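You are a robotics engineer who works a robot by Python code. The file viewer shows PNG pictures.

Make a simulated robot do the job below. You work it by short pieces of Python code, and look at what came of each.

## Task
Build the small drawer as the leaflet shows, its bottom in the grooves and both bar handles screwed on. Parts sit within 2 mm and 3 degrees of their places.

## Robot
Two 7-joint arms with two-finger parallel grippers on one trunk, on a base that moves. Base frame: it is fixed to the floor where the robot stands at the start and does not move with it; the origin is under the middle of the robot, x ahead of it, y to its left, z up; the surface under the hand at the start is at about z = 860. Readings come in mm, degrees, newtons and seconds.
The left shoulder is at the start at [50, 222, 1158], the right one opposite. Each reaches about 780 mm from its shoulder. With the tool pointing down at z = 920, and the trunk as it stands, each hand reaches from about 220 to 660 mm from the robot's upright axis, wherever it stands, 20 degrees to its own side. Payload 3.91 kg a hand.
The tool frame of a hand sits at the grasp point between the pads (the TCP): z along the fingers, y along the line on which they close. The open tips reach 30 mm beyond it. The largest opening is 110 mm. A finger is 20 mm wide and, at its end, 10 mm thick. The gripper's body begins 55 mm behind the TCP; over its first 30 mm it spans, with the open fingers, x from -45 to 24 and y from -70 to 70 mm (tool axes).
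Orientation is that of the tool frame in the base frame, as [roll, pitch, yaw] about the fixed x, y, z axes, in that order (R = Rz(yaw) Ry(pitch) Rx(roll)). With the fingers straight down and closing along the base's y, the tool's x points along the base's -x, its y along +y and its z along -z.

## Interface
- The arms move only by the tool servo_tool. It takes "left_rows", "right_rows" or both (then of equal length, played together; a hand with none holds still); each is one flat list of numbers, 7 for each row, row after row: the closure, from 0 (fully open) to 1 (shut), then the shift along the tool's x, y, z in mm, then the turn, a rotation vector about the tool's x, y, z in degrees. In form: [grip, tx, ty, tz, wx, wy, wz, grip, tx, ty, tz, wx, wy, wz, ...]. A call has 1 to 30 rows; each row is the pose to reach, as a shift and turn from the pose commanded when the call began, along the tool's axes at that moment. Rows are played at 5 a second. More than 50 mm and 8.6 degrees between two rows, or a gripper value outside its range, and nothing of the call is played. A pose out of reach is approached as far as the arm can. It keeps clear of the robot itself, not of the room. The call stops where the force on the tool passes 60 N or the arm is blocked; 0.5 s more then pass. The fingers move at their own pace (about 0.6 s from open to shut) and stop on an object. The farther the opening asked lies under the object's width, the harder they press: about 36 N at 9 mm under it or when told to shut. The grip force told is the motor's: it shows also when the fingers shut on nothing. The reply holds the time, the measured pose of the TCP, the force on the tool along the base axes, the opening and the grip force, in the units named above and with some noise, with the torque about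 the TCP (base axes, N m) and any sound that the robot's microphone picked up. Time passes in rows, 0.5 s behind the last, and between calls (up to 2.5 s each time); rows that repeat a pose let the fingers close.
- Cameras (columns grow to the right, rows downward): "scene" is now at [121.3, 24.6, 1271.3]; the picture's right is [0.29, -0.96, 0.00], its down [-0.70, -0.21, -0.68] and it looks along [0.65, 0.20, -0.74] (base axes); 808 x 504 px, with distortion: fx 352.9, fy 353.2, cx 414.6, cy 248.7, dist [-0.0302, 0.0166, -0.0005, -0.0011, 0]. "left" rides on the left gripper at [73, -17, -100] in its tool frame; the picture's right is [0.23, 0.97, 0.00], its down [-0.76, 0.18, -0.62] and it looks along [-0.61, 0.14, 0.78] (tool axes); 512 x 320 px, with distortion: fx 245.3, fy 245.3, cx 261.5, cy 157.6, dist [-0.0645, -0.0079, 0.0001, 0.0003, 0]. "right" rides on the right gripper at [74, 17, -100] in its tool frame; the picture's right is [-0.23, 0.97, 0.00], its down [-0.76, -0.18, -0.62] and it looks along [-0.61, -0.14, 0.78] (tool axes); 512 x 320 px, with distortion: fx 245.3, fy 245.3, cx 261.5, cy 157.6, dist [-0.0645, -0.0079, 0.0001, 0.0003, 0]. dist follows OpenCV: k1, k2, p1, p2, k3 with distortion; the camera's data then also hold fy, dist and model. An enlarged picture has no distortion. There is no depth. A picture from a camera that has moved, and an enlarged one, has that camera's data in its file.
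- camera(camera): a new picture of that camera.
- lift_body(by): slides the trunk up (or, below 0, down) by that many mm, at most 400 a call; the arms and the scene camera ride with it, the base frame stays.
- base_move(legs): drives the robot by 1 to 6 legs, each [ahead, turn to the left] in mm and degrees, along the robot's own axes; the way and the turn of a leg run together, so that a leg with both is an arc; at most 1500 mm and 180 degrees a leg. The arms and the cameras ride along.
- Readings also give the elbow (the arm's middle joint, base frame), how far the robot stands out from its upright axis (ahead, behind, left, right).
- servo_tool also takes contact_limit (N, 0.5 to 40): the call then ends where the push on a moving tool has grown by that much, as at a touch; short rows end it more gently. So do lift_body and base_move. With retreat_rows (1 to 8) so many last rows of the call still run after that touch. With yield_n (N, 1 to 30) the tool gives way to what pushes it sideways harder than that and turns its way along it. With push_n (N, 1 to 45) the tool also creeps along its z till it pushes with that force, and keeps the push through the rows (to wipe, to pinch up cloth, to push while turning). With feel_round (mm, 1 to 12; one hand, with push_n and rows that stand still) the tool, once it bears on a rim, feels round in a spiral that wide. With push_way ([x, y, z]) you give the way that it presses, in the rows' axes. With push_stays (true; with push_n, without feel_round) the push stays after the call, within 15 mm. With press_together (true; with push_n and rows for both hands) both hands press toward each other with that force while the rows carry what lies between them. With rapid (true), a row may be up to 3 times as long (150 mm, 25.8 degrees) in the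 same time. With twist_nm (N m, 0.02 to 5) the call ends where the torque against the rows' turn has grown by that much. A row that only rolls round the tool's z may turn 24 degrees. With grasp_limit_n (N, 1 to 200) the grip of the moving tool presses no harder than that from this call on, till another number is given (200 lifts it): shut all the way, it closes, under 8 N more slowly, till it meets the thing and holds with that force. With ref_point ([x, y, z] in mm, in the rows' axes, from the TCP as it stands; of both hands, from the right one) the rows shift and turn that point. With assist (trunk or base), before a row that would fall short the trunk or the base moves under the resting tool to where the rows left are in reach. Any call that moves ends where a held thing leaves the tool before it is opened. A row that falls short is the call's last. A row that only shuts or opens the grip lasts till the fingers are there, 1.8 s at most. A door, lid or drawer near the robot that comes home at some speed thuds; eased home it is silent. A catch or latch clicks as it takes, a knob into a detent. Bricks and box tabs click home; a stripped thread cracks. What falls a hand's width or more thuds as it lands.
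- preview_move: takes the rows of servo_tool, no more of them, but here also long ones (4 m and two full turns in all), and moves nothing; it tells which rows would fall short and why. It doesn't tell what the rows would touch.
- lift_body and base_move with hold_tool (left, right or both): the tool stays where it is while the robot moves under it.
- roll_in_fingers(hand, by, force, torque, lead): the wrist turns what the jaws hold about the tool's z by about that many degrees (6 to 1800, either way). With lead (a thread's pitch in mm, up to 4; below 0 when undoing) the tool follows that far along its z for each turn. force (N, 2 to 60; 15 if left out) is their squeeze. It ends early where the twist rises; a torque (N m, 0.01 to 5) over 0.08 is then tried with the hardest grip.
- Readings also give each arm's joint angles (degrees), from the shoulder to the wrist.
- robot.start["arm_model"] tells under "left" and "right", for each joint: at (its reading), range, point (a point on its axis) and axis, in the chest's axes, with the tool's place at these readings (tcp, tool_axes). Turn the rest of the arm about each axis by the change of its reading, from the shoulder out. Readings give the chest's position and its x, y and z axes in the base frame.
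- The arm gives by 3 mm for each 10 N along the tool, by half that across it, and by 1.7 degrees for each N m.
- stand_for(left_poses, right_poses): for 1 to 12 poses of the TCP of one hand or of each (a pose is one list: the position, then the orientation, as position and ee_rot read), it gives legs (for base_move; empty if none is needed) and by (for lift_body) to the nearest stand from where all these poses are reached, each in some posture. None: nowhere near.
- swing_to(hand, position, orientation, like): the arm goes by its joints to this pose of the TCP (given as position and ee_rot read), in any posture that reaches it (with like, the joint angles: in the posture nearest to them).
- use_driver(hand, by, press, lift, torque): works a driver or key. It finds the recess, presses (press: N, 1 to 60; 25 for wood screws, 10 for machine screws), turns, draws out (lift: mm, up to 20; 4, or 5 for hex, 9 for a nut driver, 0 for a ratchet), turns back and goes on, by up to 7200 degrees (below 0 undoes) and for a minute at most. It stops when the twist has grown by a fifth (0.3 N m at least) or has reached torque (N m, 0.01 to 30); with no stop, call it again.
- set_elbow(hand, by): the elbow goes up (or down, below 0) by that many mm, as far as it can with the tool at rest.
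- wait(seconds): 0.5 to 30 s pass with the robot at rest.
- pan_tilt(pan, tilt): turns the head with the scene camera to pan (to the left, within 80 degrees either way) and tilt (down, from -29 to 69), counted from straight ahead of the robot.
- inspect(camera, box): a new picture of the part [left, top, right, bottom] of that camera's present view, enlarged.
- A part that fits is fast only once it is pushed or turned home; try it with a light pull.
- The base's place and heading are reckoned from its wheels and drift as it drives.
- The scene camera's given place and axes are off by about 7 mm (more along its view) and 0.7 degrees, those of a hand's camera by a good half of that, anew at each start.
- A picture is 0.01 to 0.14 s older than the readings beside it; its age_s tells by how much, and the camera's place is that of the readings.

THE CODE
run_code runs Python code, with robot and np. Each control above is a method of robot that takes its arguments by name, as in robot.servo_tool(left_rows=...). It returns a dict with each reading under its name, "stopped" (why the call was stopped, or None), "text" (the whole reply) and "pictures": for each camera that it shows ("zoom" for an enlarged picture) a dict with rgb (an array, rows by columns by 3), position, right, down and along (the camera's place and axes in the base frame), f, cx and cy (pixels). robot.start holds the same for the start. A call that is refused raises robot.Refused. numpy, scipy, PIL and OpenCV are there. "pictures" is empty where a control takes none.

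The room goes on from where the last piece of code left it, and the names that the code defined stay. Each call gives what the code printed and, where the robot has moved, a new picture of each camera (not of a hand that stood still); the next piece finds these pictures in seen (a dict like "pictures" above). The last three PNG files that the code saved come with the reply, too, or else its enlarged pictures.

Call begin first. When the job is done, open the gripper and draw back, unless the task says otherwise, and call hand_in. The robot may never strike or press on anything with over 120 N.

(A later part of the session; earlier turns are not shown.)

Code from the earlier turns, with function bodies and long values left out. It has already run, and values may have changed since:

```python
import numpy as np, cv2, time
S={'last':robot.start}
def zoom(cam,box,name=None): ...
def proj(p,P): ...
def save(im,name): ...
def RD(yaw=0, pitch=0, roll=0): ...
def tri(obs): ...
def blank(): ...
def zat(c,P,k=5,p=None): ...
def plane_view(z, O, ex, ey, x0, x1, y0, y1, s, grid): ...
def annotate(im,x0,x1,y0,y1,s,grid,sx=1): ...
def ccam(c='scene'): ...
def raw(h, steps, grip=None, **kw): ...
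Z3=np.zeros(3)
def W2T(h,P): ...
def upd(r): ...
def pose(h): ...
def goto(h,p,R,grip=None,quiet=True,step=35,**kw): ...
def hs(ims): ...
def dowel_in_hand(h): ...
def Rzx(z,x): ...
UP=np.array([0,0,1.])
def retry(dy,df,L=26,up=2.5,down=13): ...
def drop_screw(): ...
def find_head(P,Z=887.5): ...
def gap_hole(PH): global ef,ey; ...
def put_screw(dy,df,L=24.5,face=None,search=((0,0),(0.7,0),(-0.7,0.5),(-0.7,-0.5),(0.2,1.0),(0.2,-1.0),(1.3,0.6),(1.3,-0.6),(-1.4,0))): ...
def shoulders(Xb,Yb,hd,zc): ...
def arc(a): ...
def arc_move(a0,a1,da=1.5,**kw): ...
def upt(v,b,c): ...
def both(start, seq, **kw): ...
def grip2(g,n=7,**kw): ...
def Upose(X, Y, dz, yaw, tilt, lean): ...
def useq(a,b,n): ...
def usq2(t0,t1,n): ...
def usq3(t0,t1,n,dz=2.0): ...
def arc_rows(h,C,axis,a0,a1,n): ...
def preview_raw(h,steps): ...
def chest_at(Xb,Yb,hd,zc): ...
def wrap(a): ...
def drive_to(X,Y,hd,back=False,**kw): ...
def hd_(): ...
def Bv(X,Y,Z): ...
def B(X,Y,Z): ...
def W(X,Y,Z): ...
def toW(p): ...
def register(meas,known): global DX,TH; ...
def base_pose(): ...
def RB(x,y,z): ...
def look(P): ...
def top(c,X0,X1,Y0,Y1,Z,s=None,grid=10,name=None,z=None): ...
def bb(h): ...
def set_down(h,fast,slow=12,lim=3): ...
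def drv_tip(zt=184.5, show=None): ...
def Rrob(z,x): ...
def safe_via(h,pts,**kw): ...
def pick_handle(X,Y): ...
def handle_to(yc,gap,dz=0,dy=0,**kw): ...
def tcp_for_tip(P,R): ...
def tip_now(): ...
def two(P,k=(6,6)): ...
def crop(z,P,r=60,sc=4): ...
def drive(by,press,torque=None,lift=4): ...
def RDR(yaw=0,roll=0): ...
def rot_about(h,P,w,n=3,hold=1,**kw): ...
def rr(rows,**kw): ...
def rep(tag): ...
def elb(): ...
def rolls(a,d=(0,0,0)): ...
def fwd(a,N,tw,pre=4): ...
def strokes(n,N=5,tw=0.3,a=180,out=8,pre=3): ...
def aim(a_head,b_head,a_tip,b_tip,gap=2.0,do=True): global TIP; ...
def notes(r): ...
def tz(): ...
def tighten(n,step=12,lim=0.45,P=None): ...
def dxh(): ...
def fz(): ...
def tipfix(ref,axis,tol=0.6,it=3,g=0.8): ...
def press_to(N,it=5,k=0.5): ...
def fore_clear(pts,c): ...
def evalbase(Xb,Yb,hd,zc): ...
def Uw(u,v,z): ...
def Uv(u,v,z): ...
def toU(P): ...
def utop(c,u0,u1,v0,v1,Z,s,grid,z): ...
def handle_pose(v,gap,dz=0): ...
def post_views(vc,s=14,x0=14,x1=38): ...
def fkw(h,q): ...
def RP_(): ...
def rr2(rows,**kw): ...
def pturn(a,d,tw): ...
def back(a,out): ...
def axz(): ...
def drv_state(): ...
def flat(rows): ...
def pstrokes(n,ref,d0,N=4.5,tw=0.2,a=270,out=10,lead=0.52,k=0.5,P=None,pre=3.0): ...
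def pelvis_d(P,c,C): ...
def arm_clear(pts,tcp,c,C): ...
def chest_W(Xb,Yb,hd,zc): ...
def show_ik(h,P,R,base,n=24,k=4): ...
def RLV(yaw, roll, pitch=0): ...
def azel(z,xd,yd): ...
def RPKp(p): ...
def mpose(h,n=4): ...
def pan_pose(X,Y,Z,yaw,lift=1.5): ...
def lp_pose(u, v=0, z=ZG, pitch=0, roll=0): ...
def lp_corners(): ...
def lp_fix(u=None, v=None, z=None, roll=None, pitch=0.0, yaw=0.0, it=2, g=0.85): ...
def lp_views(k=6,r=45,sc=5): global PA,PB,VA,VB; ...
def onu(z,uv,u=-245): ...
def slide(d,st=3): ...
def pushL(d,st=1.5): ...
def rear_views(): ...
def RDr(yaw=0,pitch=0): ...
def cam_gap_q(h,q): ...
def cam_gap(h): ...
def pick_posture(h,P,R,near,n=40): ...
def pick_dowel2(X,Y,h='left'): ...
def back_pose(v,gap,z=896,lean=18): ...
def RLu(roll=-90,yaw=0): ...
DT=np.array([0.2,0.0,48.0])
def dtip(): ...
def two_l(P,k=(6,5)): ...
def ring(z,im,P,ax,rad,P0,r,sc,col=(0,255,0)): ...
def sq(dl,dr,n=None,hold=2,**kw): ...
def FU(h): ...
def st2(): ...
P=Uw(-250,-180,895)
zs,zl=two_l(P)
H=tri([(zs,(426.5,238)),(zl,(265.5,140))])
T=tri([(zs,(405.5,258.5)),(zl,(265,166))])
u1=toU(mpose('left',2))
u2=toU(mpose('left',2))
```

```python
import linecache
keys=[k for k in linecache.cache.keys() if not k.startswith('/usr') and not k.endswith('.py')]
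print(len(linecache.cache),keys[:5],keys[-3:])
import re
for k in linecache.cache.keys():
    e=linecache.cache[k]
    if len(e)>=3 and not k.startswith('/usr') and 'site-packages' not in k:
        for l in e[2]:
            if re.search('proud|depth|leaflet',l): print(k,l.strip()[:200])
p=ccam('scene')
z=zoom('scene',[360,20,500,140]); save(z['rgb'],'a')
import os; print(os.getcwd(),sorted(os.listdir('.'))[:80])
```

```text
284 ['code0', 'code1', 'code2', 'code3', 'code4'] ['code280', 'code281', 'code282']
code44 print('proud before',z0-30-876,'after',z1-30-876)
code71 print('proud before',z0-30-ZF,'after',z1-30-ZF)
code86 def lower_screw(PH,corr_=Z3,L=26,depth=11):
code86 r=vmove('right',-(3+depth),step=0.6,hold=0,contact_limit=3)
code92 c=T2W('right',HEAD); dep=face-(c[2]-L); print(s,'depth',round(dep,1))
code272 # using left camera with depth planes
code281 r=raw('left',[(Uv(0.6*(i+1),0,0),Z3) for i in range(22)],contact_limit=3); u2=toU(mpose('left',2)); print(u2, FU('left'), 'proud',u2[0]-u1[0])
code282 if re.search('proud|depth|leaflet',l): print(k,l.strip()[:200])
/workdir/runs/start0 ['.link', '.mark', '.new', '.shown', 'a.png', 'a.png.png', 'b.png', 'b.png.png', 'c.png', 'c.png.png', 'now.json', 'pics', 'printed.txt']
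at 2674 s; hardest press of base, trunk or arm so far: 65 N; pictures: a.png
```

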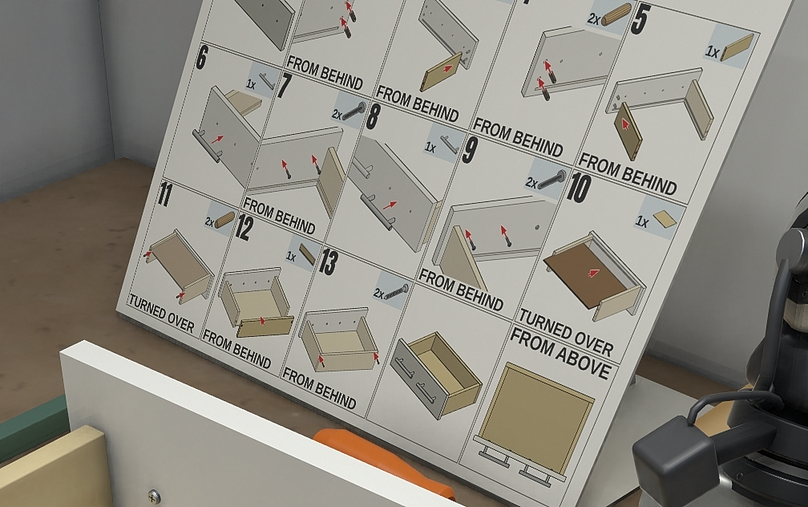

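```python
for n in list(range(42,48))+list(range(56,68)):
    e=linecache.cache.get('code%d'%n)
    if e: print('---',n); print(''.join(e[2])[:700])
blank()
```

```text
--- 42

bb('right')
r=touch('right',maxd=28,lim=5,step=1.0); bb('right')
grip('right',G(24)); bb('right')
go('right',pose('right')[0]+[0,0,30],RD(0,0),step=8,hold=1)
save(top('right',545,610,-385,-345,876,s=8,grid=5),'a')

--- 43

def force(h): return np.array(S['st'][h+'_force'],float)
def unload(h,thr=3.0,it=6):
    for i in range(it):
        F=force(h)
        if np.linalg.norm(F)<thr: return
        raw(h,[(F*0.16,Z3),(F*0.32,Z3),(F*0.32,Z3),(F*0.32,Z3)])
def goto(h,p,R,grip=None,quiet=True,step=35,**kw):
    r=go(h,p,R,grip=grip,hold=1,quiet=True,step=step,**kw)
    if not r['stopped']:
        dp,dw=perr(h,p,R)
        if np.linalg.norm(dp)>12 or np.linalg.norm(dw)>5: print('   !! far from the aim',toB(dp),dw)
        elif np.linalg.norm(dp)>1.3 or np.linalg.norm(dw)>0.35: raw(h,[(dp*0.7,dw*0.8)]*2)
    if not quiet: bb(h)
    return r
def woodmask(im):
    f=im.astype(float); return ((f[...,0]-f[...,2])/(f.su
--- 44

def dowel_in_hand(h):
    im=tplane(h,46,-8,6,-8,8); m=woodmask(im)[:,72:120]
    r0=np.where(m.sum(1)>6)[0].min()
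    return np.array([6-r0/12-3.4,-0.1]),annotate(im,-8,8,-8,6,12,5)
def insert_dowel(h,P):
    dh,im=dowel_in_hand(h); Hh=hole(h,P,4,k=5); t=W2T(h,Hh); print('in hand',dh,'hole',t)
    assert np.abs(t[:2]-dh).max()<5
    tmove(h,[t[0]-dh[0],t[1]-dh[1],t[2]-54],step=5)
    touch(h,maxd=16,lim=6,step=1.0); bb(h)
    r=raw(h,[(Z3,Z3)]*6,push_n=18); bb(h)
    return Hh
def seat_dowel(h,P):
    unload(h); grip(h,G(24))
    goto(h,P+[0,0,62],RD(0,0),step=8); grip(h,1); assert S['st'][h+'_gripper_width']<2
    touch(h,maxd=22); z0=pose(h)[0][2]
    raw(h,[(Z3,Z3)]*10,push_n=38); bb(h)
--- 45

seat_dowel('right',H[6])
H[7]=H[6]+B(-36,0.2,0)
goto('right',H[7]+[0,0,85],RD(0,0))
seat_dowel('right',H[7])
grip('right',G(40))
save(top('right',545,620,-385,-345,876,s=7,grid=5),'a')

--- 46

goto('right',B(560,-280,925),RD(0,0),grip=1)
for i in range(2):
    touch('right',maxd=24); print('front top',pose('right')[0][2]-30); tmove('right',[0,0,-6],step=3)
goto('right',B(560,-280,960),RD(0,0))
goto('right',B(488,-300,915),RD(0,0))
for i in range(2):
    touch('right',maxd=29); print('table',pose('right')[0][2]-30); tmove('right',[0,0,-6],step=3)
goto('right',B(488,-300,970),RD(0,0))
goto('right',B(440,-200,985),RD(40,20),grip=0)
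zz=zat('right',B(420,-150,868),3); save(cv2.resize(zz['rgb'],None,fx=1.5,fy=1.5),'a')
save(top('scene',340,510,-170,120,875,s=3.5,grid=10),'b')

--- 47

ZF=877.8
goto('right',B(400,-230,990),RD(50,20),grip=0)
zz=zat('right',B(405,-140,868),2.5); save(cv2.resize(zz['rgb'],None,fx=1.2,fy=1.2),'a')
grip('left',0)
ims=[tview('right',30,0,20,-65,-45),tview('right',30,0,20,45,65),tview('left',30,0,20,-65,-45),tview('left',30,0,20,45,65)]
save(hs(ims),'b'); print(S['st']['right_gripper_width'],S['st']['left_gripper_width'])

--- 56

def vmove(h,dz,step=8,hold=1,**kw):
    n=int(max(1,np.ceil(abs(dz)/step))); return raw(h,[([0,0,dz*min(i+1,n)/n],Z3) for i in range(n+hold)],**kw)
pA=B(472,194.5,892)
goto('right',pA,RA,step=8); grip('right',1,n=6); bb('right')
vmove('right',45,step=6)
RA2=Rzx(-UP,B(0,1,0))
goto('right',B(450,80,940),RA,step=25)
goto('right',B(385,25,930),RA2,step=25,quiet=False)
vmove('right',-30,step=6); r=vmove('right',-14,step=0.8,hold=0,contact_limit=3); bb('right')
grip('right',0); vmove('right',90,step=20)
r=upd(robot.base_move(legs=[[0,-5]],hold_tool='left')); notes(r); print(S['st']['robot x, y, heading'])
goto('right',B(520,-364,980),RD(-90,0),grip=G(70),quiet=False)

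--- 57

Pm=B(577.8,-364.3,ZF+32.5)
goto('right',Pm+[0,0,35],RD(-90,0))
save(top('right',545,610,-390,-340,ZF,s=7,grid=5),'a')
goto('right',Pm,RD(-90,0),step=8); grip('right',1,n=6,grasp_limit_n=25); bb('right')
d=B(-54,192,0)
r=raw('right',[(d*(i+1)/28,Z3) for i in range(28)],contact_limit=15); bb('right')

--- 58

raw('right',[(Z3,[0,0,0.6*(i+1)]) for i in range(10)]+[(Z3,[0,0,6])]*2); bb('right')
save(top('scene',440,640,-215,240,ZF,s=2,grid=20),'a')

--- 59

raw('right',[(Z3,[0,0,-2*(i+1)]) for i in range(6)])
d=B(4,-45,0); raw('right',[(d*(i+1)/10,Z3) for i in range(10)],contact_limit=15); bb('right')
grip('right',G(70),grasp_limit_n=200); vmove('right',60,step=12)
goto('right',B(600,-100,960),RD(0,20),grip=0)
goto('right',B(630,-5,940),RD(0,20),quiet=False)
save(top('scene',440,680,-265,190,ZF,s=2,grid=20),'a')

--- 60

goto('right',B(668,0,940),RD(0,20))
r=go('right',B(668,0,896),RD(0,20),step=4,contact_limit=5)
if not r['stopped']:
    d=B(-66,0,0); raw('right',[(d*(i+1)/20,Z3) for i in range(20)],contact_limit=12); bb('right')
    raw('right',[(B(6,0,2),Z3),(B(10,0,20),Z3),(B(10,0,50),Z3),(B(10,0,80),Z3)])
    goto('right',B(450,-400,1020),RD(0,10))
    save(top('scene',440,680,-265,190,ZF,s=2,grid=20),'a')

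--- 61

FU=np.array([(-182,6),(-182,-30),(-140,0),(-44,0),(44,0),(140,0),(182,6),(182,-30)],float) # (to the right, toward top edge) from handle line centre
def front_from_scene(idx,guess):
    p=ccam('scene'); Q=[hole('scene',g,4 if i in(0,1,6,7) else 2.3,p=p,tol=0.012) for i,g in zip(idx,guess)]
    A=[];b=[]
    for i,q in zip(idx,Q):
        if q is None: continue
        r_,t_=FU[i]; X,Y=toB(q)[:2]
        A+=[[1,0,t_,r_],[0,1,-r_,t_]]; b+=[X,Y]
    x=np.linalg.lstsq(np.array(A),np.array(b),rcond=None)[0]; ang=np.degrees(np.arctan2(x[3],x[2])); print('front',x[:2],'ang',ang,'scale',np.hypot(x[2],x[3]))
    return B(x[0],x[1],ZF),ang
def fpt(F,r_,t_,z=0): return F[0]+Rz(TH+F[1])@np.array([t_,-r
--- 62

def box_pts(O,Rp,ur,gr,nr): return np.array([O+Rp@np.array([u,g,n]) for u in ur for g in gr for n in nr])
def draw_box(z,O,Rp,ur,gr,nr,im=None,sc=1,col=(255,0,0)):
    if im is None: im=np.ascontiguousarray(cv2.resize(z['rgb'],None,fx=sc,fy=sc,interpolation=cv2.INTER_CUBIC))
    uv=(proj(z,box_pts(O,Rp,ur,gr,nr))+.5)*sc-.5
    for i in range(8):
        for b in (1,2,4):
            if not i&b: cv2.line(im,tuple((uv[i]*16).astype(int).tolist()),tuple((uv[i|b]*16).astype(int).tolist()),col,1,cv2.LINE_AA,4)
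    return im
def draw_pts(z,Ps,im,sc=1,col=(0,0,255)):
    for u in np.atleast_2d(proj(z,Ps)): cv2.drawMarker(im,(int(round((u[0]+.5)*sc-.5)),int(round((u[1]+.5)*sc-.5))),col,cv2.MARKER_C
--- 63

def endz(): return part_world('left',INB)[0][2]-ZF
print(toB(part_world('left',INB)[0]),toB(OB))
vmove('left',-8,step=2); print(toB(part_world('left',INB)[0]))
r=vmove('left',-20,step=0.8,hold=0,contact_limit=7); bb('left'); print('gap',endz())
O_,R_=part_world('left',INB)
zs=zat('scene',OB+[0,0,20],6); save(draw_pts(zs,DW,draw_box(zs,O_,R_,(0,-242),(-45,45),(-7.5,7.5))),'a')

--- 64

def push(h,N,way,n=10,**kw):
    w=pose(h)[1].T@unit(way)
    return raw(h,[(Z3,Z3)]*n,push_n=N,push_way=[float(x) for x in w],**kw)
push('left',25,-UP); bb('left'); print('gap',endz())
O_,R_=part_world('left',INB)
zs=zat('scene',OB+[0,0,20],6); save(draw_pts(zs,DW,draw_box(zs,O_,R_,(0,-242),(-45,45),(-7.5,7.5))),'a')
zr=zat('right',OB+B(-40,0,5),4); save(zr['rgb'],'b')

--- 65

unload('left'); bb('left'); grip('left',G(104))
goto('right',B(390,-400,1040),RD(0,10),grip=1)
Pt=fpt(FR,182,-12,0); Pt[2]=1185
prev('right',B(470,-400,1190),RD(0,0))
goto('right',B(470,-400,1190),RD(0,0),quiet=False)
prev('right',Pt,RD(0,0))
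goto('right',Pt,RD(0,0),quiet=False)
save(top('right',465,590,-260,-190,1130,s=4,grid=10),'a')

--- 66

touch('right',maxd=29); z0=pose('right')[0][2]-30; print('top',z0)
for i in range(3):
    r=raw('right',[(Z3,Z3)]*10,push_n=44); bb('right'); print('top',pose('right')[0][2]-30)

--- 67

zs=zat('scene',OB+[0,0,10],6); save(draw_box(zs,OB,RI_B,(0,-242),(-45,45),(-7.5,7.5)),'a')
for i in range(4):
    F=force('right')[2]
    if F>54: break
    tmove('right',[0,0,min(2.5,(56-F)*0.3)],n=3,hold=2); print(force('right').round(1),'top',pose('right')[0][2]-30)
at 2674 s; hardest press of base, trunk or arm so far: 65 N; pictures: none, as the robot has not moved
```

```python
def press_dowel(v,z=895.4,N=53,pre=None):
    p=toU(mpose('left',2)); d=Uv(0,v-p[1],z+4.8-p[2])
    raw('left',[(d*min(i+1,4)/4,Z3) for i in range(6)])
    if pre is not None:
        p=toU(pose('left')[0]); d=Uv(pre-p[0],v-p[1],z+4.8-p[2]); raw('left',[(d*min(i+1,4)/4,Z3) for i in range(6)])
    r=raw('left',[(Uv(0.7*(i+1),0,0),Z3) for i in range(20)],contact_limit=3); u0=toU(mpose('left',2)); print('touch',u0.round(1))
    d=Uv(0,v-u0[1],z+4.8-u0[2]); raw('left',[(d,Z3)]*2)
    tl=np.zeros(3); tr=np.zeros(3)
    for i in range(12):
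        F=-FU('left')[0]
        if F>N-2: break
        k=min(2.0,max(0.5,(N-F)/9))
        dl=Uv(4*k,0,0); dr=Uv(-3.2*k,0,-0.3*k); sq(dl,dr,n=max(3,int(3*k))); tl+=dl; tr+=dr
    return tl,tr
tl,tr=press_dowel(-180.0,pre=-289)
sq(Uv(0,0,0),Uv(0,0,0),n=2)
F=-FU('left')[0]
sq(Uv(-0.40*F,0,0),-tr,n=10)
sq(Uv(-22,0,0),Uv(0,0,0),n=6)
P=Uw(-250,-180,895)
zs,zl=two_l(P)
save(hs([crop(zs,P,r=60,sc=4),crop(zl,P,r=80,sc=3)]),'a')
```

```text
! stopped in row 11 (left hand): the force on the tool changed by as much as was asked; the commanded pose now lies on the row's line, as far along as the tool got
touch [-284.  -179.5  899.9]
L [-283.5 -180.3  899.8] F [-17.9  -1.2   4.3] w 0.0 | R [  36.7 -181.7  927.1] F [11.9  0.4  0.9]
L [-281.4 -180.5  899.6] F [-36.4  -3.2   7.6] w 0.0 | R [  37.5 -184.   927.1] F [27.7  0.  -0.7]
L [-279.7 -179.3  898.9] F [-50.3  -4.    9.4] w 0.0 | R [  37.9 -186.1  929.2] F [43.2  0.2 -0.6]
L [-279.3 -178.6  899. ] F [-54.9  -5.1  11.5] w 0.0 | R [  38.3 -186.4  929. ] F [46.   0.9  0.9]
L [-279.3 -178.5  898.9] F [-55.3  -4.4  11.1] w 0.0 | R [  38.3 -186.4  929. ] F [46.7  0.6  0.6]
L [-280.7 -180.9  898.9] F [-2.2 -0.4 -0.7] w 0.0 | R [  39.5 -179.7  926.9] F [5.6 0.9 1.2]
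L [-302.3 -180.9  900.5] F [ 0.2 -0.   0.2] w 0.0 | R [  39.6 -180.   927.1] F [4.4 0.2 1.8]
at 2693 s; hardest press of base, trunk or arm so far: 65 N; pictures: scene, left, a.png
```

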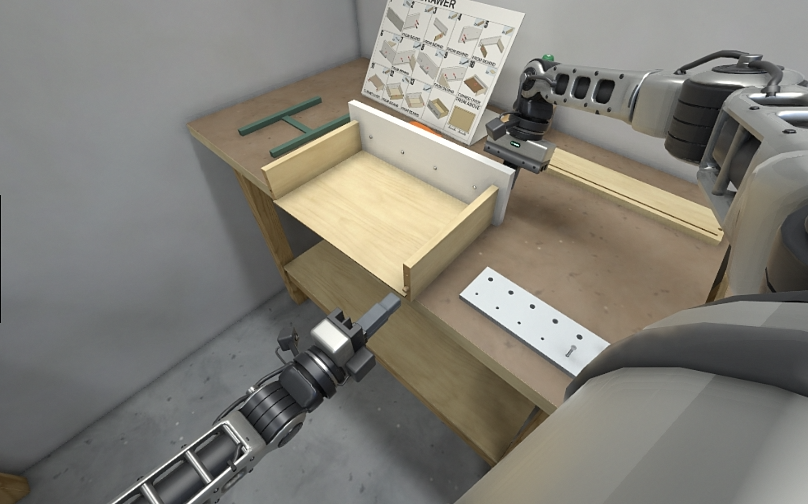

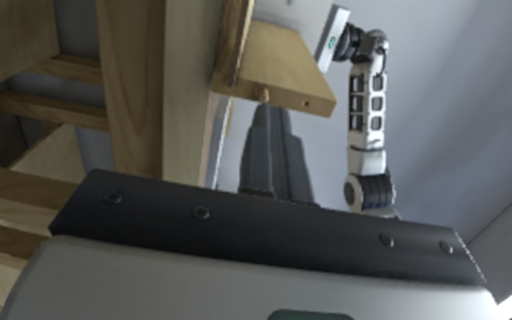

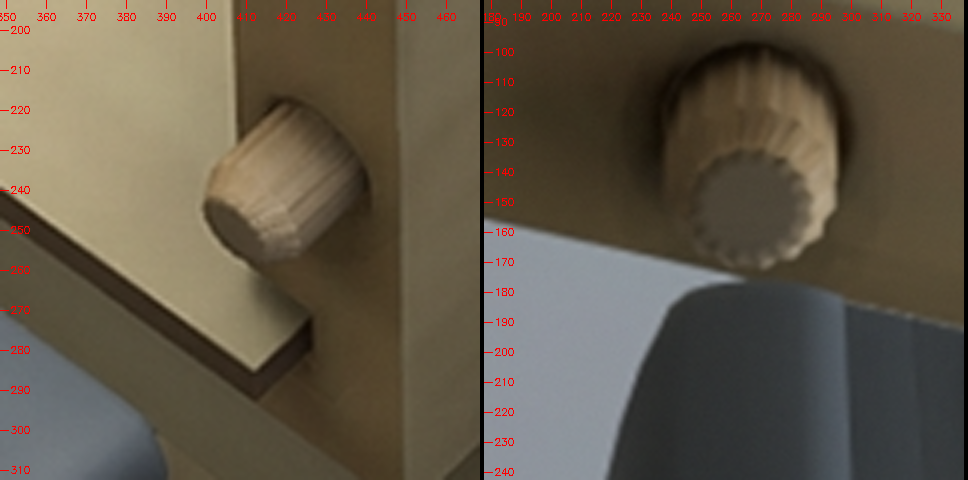

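```python
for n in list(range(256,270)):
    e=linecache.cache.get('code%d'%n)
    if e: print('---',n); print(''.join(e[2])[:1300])
blank()
```

```text
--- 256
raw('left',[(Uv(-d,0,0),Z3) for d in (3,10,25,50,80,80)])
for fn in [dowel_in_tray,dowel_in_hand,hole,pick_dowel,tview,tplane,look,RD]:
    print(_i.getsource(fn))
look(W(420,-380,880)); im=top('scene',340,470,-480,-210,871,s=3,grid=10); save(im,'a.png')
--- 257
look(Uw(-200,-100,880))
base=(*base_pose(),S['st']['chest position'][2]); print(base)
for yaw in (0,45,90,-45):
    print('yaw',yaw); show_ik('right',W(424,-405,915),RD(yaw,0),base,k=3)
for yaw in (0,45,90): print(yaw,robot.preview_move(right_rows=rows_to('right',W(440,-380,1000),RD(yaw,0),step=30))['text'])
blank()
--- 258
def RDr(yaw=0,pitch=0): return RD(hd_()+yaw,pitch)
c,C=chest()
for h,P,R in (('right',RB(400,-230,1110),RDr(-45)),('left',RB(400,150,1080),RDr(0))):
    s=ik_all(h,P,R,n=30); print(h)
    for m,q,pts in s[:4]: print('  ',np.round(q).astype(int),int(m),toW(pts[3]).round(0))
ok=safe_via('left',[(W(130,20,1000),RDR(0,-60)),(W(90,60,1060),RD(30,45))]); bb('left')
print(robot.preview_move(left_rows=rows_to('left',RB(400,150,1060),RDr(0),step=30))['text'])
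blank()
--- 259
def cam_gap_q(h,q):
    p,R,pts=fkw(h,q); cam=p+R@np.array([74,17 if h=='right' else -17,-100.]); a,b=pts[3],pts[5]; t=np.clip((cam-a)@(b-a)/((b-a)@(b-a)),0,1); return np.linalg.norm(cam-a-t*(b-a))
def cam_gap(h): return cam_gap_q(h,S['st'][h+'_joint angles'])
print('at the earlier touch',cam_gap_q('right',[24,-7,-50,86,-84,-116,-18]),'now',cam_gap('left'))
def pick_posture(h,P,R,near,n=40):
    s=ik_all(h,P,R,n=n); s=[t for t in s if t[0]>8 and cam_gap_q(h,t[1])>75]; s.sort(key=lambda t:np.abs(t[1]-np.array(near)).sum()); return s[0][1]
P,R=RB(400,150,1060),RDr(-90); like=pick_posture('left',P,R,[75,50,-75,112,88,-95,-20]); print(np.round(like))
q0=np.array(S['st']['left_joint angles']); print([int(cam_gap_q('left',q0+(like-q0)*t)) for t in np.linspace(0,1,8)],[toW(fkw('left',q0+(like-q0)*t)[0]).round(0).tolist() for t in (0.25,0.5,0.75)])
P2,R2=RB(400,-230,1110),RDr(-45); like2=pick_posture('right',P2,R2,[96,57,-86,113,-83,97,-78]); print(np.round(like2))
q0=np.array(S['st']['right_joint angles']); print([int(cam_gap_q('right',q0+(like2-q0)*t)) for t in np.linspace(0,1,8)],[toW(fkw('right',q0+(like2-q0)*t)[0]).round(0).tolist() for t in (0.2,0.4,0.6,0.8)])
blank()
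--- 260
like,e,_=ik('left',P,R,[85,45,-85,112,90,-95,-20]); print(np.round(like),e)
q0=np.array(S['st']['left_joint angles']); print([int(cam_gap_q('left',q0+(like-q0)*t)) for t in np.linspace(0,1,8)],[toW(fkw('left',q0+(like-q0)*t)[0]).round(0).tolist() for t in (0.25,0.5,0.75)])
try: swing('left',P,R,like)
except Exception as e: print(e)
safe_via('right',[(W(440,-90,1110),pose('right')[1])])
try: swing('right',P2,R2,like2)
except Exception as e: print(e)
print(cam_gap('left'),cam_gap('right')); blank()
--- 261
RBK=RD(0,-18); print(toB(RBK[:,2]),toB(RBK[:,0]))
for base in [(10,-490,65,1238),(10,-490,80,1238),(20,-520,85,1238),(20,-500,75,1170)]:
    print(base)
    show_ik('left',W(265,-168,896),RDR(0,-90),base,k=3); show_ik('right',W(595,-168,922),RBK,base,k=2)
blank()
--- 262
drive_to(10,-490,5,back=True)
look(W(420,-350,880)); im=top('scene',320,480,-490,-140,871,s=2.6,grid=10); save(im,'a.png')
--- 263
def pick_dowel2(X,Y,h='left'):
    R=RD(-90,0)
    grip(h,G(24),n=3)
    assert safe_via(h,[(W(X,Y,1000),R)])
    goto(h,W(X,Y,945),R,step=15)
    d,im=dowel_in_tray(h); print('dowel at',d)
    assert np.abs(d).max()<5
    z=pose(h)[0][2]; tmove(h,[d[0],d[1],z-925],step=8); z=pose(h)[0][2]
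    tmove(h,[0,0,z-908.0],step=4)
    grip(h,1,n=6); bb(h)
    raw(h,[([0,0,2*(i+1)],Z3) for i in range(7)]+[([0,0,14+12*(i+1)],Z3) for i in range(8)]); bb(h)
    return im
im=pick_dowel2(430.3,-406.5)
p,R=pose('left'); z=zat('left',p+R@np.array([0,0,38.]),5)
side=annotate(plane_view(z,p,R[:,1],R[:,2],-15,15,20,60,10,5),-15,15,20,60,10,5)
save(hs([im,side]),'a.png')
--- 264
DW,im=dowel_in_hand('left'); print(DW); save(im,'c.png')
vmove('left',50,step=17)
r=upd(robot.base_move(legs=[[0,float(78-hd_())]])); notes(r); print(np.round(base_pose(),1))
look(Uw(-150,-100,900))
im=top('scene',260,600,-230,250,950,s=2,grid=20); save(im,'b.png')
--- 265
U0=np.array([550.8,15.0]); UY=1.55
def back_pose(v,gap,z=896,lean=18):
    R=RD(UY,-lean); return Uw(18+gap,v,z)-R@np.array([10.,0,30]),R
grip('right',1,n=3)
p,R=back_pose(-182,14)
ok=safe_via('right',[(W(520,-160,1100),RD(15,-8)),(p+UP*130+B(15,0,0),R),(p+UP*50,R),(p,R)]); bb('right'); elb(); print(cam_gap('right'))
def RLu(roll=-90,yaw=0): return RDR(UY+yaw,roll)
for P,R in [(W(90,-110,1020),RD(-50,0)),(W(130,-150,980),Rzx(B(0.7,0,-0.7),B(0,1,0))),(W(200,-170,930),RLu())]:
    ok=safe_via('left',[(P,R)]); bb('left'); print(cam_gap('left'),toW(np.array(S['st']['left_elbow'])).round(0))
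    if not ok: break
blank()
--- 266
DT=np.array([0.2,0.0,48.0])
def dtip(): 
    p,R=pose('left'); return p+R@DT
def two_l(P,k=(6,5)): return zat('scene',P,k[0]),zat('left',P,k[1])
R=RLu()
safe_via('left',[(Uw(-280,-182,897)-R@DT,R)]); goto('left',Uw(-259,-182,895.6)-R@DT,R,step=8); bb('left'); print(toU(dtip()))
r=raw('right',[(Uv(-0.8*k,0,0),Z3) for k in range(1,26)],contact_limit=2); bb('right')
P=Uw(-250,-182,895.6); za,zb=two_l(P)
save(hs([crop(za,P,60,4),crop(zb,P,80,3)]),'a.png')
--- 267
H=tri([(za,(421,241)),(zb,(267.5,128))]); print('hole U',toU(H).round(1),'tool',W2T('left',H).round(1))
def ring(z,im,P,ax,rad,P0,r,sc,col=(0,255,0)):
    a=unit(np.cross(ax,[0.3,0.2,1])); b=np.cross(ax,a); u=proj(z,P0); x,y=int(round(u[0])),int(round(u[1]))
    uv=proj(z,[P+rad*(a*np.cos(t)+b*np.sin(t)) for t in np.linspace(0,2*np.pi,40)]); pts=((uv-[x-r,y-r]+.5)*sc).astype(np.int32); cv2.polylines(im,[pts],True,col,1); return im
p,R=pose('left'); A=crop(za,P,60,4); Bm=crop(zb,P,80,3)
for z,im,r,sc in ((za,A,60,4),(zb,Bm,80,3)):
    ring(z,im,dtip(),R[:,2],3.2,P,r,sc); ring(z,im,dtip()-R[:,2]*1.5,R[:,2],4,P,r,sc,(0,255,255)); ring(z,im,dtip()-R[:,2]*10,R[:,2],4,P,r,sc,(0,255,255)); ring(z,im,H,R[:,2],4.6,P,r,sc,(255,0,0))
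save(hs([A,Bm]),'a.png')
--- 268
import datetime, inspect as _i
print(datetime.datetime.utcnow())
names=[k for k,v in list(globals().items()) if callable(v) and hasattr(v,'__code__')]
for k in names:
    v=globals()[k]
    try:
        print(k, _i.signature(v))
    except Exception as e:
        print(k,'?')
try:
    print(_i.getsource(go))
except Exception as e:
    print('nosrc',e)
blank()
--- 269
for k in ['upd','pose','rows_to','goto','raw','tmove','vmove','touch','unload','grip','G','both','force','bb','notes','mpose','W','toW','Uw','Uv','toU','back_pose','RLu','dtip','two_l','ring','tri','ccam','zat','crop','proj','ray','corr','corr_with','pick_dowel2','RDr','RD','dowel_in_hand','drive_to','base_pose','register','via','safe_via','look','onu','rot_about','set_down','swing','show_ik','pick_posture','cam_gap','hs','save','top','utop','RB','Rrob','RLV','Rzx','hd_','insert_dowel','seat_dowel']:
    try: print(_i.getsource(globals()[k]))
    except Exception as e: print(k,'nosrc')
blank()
at 2693 s; hardest press of base, trunk or arm so far: 65 N; pictures: none, as the robot has not moved
```

```python
raw('right',[(Uv(d,0,0),Z3) for d in (3,7,12,14)])
p,R=pose('right')
ok=safe_via('right',[(p+UP*50,R),(p+UP*130+B(15,0,0),R),(W(520,-160,1100),RD(15,-8)),(RB(400,-230,1110),RDr(-45))]); bb('right'); print(cam_gap('right'))
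for P,R in [(W(200,-170,930),RLu()),(W(130,-150,980),Rzx(B(0.7,0,-0.7),B(0,1,0))),(W(90,-110,1020),RD(-50,0)),(RB(400,150,1060),RDr(-90))]:
    ok=safe_via('left',[(P,R)]); bb('left'); print(cam_gap('left'),toW(np.array(S['st']['left_elbow'])).round(0))
    if not ok: break
blank()
```

```text
t=2699.4 right p=[ 318.7 -145.7 1109. ] z=[-0.01 -0.01 -1.  ] x=[-0.85 -0.53  0.01] F=[0.4 0.3 0.6] T=[-0.   -0.02 -0.01] w=0.0 g=28.3 q=[ 89  55 -78 112 -86 101 -77]
117.7406680663053
t=2700.4 left p=[ 198.6 -171.2  929.2] z=[ 1.    0.03 -0.  ] x=[-0.03  1.    0.  ] F=[ 0.8 -0.5 -0.2] T=[-0.03  0.   -0.04] w=0.0 g=26.2 q=[ 35  24 -84  93  27  14 -78]
117.77626096626744 [-265. -208. 1016.]
t=2702.2 left p=[ 130.  -147.3  980.5] z=[ 0.71  0.   -0.71] x=[-0.  1.  0.] F=[-0.3  0.  -0.8] T=[ 0.04 -0.04  0.03] w=0.0 g=26.7 q=[ 72  34 -97 118  57 -38 -74]
117.78097407823508 [-286. -117. 1159.]
t=2704.4 left p=[  90.9 -110.7 1020.8] z=[-0. -0. -1.] x=[-0.64  0.77 -0.  ] F=[-0.7  0.1  0. ] T=[ 0.05 -0.01 -0.01] w=0.0 g=27.0 q=[ 88  16 -93 101  87 -87 -42]
102.67691992207659 [-196.  -93. 1229.]
t=2706.3 left p=[ -49.2  -61.7 1059.7] z=[ 0.01  0.   -1.  ] x=[-0.97  0.22 -0.01] F=[-0.5  0.3 -0.2] T=[-0.02  0.02 -0.03] w=0.0 g=26.4 q=[ 93  43 -92 112  92 -89 -21]
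91.98803555960536 [-333. -128. 1249.]
at 2706 s; hardest press of base, trunk or arm so far: 65 N; pictures: scene, right, left
```

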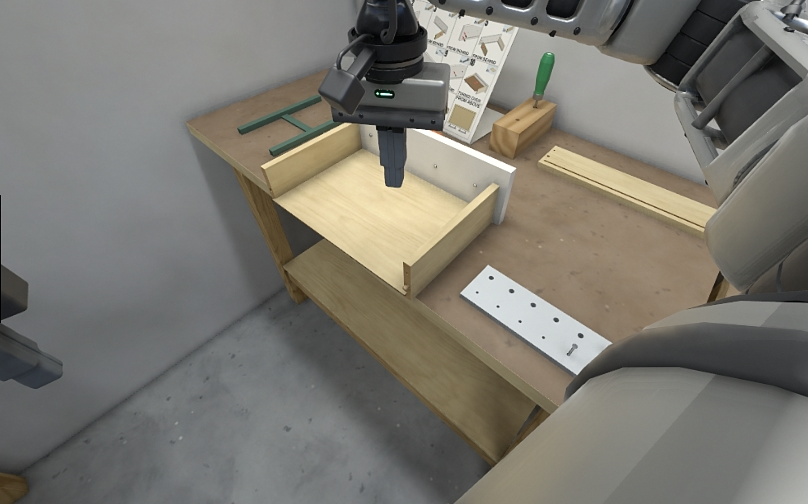

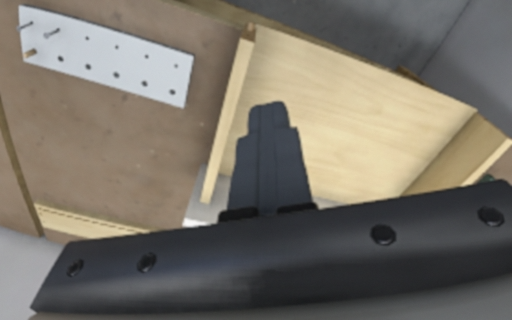

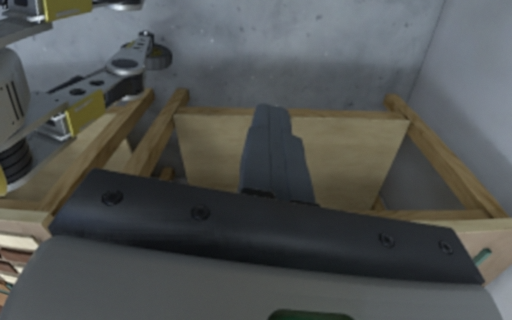

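```python
r=upd(robot.base_move(legs=[[0,float(5-hd_())]])); notes(r); print(np.round(base_pose(),1))
look(W(420,-380,880)); im=top('scene',320,480,-490,-200,871,s=3,grid=10); save(im,'a')
```

```text
[   8.9 -490.1    7. ]
at 2712 s; hardest press of base, trunk or arm so far: 65 N; pictures: scene, right, left, a.png
```

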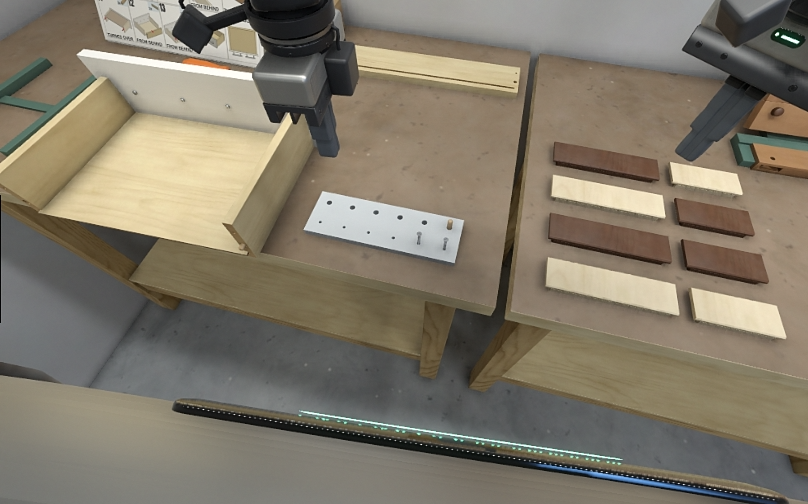

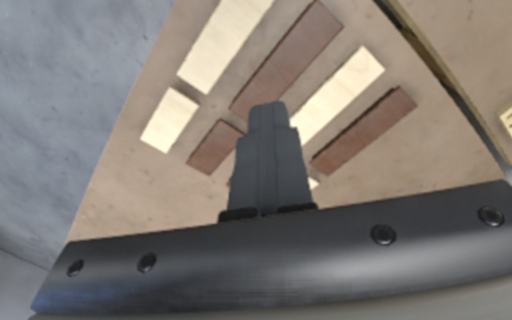

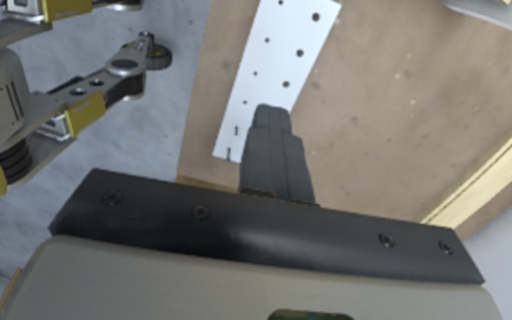

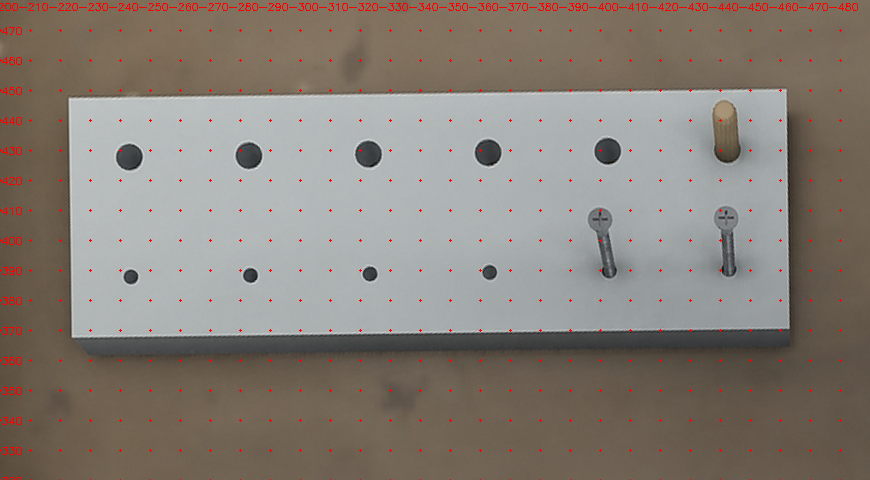

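```python
im=pick_dowel2(430.2,-442.4)
p,R=pose('left'); z=zat('left',p+R@np.array([0,0,38.]),5)
side=annotate(plane_view(z,p,R[:,1],R[:,2],-15,15,20,60,10,5),-15,15,20,60,10,5)
dw,im2=dowel_in_hand('left'); print(dw)
save(hs([im,side,im2]),'a')
```

```text
dowel at [-0.4  -1.38]
t=2720.8 left p=[ 429.5 -443.7  909. ] z=[ 0. -0. -1.] x=[ 0.01  1.   -0.  ] F=[0.6 0.1 0.1] T=[-0.   -0.01 -0.03] w=6.1 g=36.2 q=[ 76  11 -99  84  77 -77 -22]
t=2724.3 left p=[ 429.4 -444.8 1018.7] z=[-0.01 -0.   -1.  ] x=[ 0.01  1.   -0.  ] F=[0.6 0.3 0.8] T=[0.   0.01 0.01] w=6.1 g=35.8 q=[ 87  13 -92  90  87 -87 -20]
[ 2.6 -0.1]
at 2724 s; hardest press of base, trunk or arm so far: 65 N; pictures: scene, left, a.png
```

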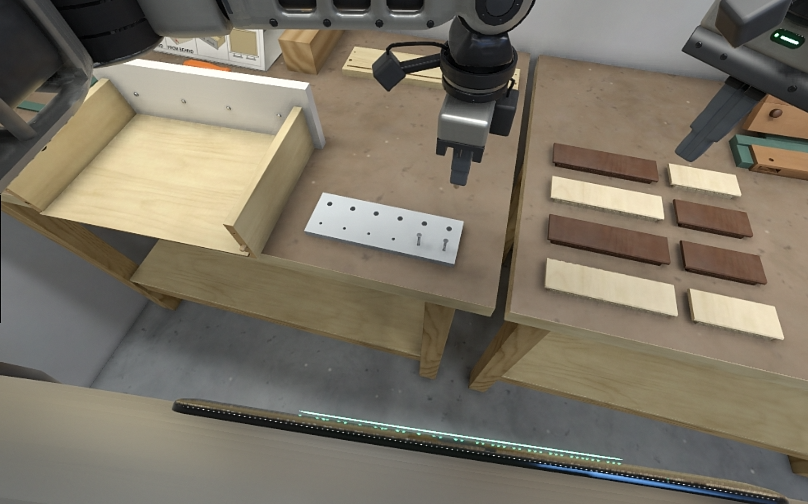

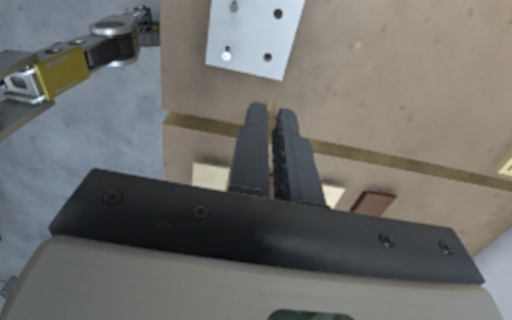

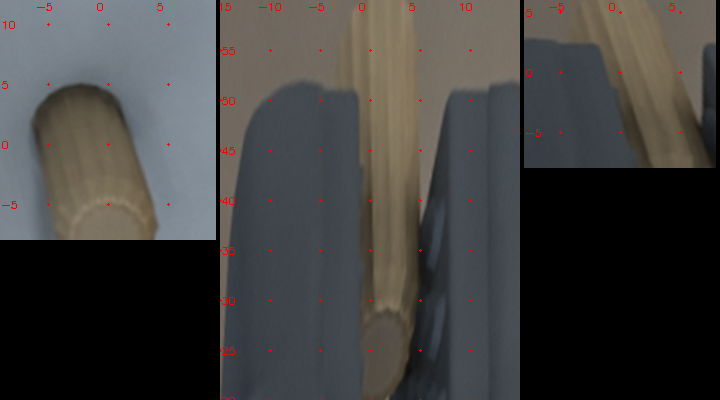

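```python
safe_via('left',[(pose('left')[0]+UP*40,pose('left')[1]),(RB(400,150,1065),RDr(-90))])
drive_to(10,-130,78)
look(Uw(-150,150,900))
im=top('scene',260,600,-230,250,950,s=2,grid=20); save(im,'a')
```

```text
base [  18.6 -132.2   76.8] [460.0, 293.0, 470.0, 522.0] 1241.8
at 2736 s; hardest press of base, trunk or arm so far: 65 N; pictures: scene, right, left, a.png
```

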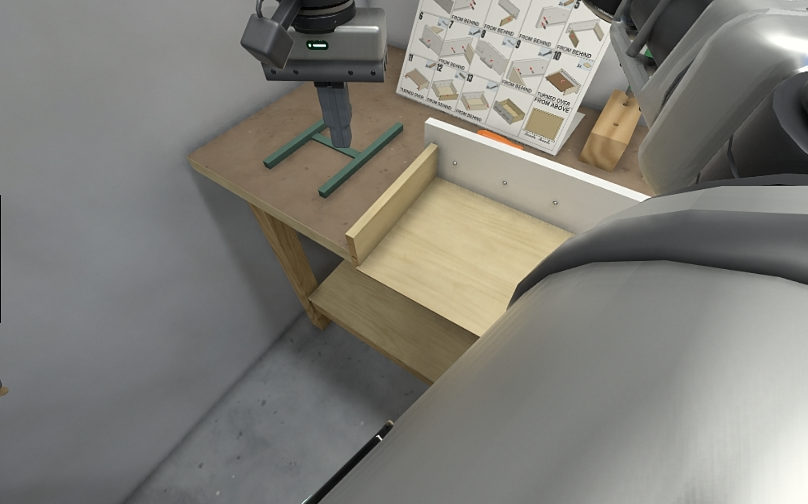

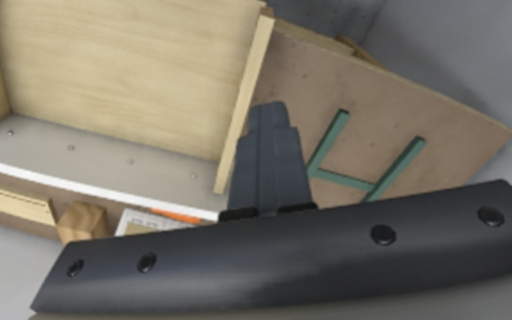

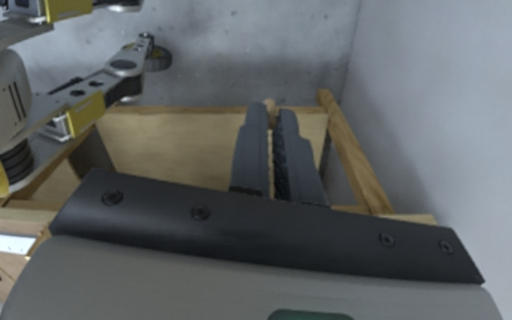

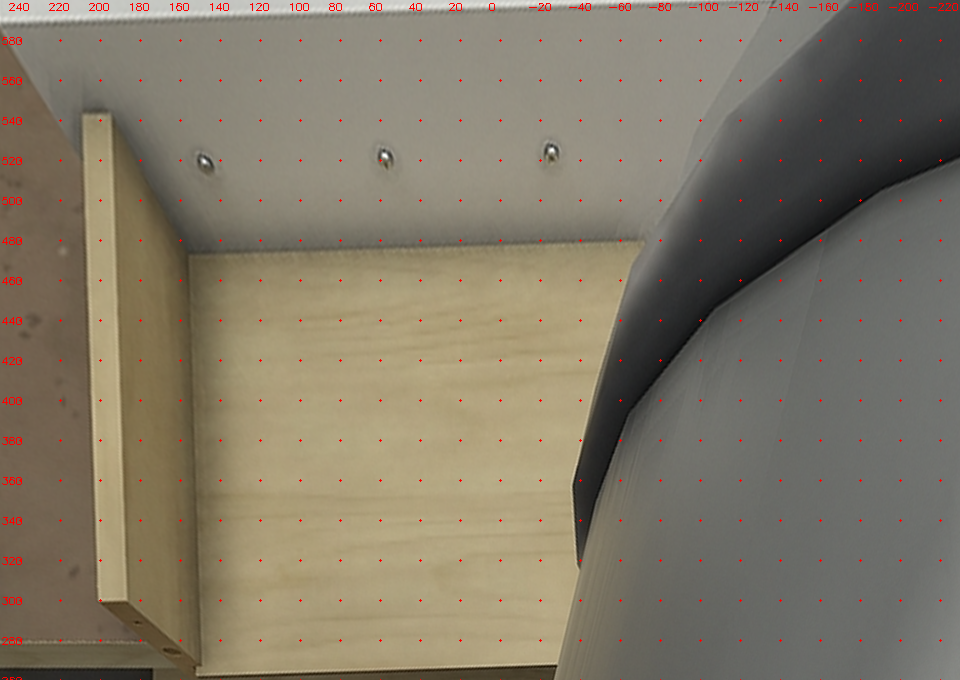

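```python
U0=np.array([549.9,19.9]); UY=2.0
p,R=back_pose(182,14)
ok=safe_via('right',[(W(520,204,1100),RD(15,-8)),(p+UP*130+B(15,0,0),R),(p+UP*50,R),(p,R)]); bb('right'); print(cam_gap('right'))
for P,R in [(W(100,250,1020),RD(-50,0)),(W(135,210,980),Rzx(B(0.7,0,-0.7),B(0,1,0))),(W(200,190,930),RLu())]:
    ok=safe_via('left',[(P,R)]); bb('left'); print(cam_gap('left'),toW(np.array(S['st']['left_elbow'])).round(0))
    if not ok: break
R=RLu()
safe_via('left',[(Uw(-280,182,897)-R@DT,R)]); goto('left',Uw(-259,183,895.6)-R@DT,R,step=8); bb('left'); print(toU(dtip()))
r=raw('right',[(Uv(-0.8*k,0,0),Z3) for k in range(1,26)],contact_limit=2); bb('right')
P=dtip()+Uv(7,0,0)
zs,zl=two_l(P)
save(hs([crop(zs,P,r=70,sc=4),crop(zl,P,r=70,sc=4)]),'a')
print(proj(zs,dtip()),proj(zl,dtip()))
```

```text
t=2741.6 right p=[593.4 203.5 920.2] z=[-0.31 -0.01 -0.95] x=[-0.95 -0.03  0.31] F=[0.2 0.1 0.1] T=[-0.02 -0.02  0.  ] w=0.0 g=28.0 q=[  70   59  -85   49  -73   82 -119]
116.7149302783646
t=2743.8 left p=[ 100.4  250.4 1022.2] z=[-0. -0. -1.] x=[-0.64  0.77  0.  ] F=[ 0.1 -0.  -0.5] T=[ 0.    0.01 -0.01] w=6.1 g=36.1 q=[ 87  17 -92 100  87 -88 -43]
102.22827444912646 [-185.  264. 1227.]
t=2746.2 left p=[133.9 210.3 979.1] z=[ 0.71  0.   -0.71] x=[-0.  1.  0.] F=[ 0.3 -0.1 -1. ] T=[-0.04 -0.01  0.  ] w=6.1 g=36.2 q=[ 70  35 -95 119  58 -39 -76]
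117.78306301769973 [-285.  236. 1150.]
t=2748.0 left p=[200.3 189.2 929.5] z=[ 1.    0.03 -0.  ] x=[-0.03  1.   -0.  ] F=[-0.3 -0.8  0.1] T=[ 0.03  0.01 -0.03] w=6.1 g=35.8 q=[ 35  26 -85  94  29  15 -80]
117.78135151457353 [-264.  151. 1016.]
t=2750.4 left p=[236.6 191.8 896.7] z=[1.   0.04 0.  ] x=[-0.04  1.   -0.  ] F=[ 0.2 -0.2  0.3] T=[ 0.05 -0.03  0.02] w=6.1 g=35.8 q=[ 35  17 -86  81  27  19 -79]
[-259.07  183.15  896.72]
   ! stopped in row 17 (right hand): the force on the tool changed by as much as was asked; the commanded pose now lies on the row's line, as far along as the tool got
t=2754.3 right p=[581.9 204.1 920.3] z=[-0.31 -0.01 -0.95] x=[-0.95 -0.03  0.31] F=[ 1.9 -0.1  0.4] T=[-0.01 -0.02  0.02] w=0.0 g=27.9 q=[  68   60  -83   53  -75   82 -116]
[391.3  274.52] [260.66 186.14]
at 2754 s; hardest press of base, trunk or arm so far: 65 N; pictures: scene, right, left, a.png
```

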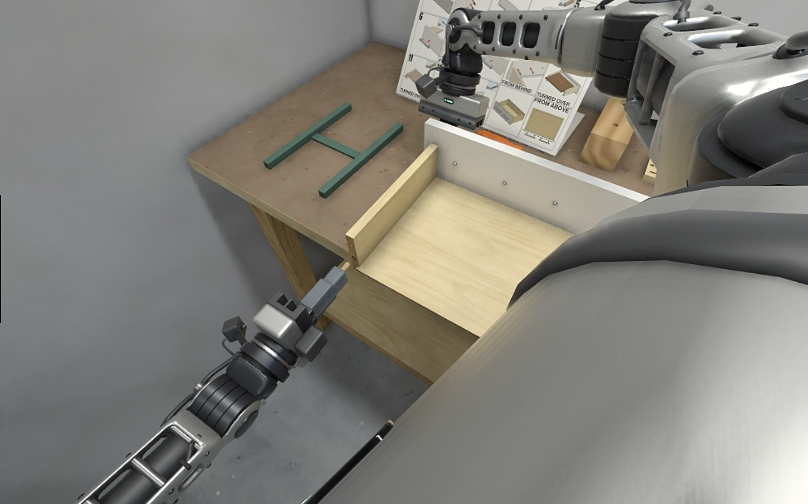

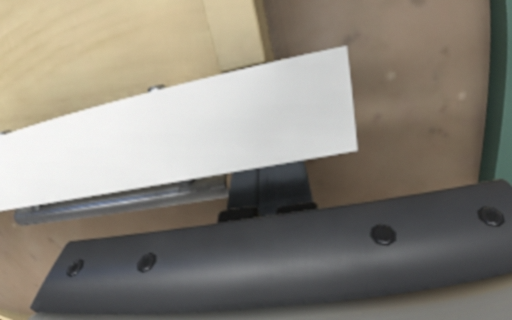

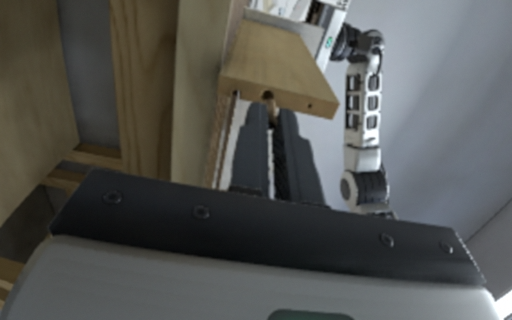

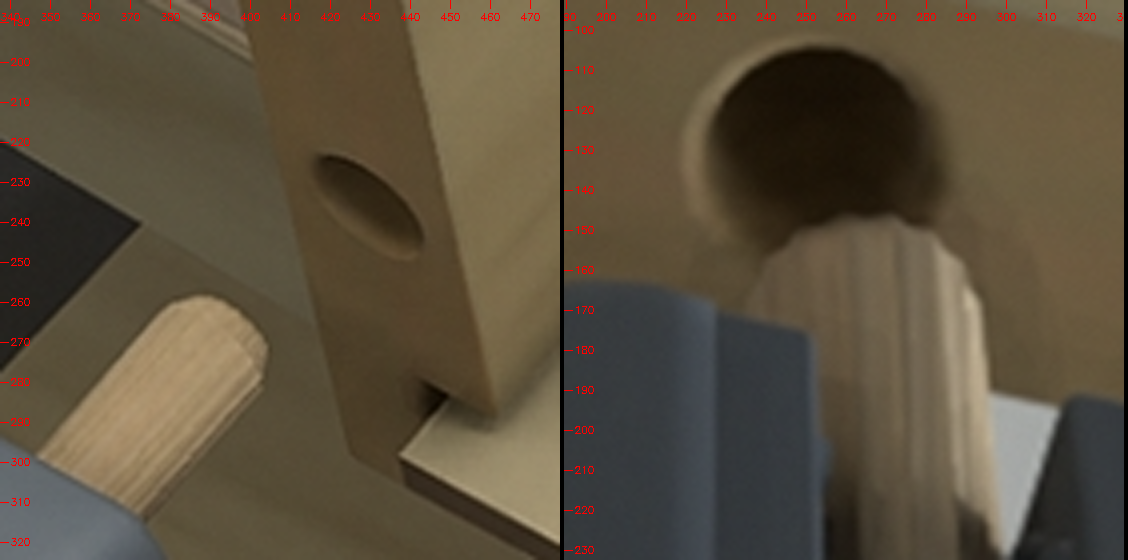

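```python
H=tri([(zs,(429.5,236)),(zl,(252.5,131))]); T=tri([(zs,(393,268)),(zl,(264,166))])
print('hole',toU(H).round(1),'tip',toU(T).round(1),'diff',(toU(H)-toU(T)).round(2))
print(W2T('left',H).round(1),W2T('left',T).round(1))
dd=toU(H)-toU(T); d=Uv(dd[0]-3.5,dd[1],dd[2])
raw('left',[(d*min(i+1,5)/5,Z3) for i in range(7)]); bb('left')
P=H-Uv(2,0,0)
zs,zl=two_l(P)
save(hs([crop(zs,P,r=60,sc=4),crop(zl,P,r=60,sc=4)]),'a'); print(toU(dtip()).round(1))
```

```text
hole [-243.5  183.4  895.3] tip [-256.7  184.6  896.4] diff [13.24 -1.2  -1.15]
[ 0.5 -1.4 63.4] [ 1.7 -0.3 50.2]
t=2756.5 left p=[246.4 191.8 895.3] z=[1.   0.04 0.  ] x=[-0.04  1.   -0.  ] F=[ 0.2 -0.   0.7] T=[0.   0.02 0.02] w=6.1 g=36.0 q=[ 35  16 -86  79  27  19 -79]
[-249.3  182.8  895.3]
at 2757 s; hardest press of base, trunk or arm so far: 65 N; pictures: scene, left, a.png
```

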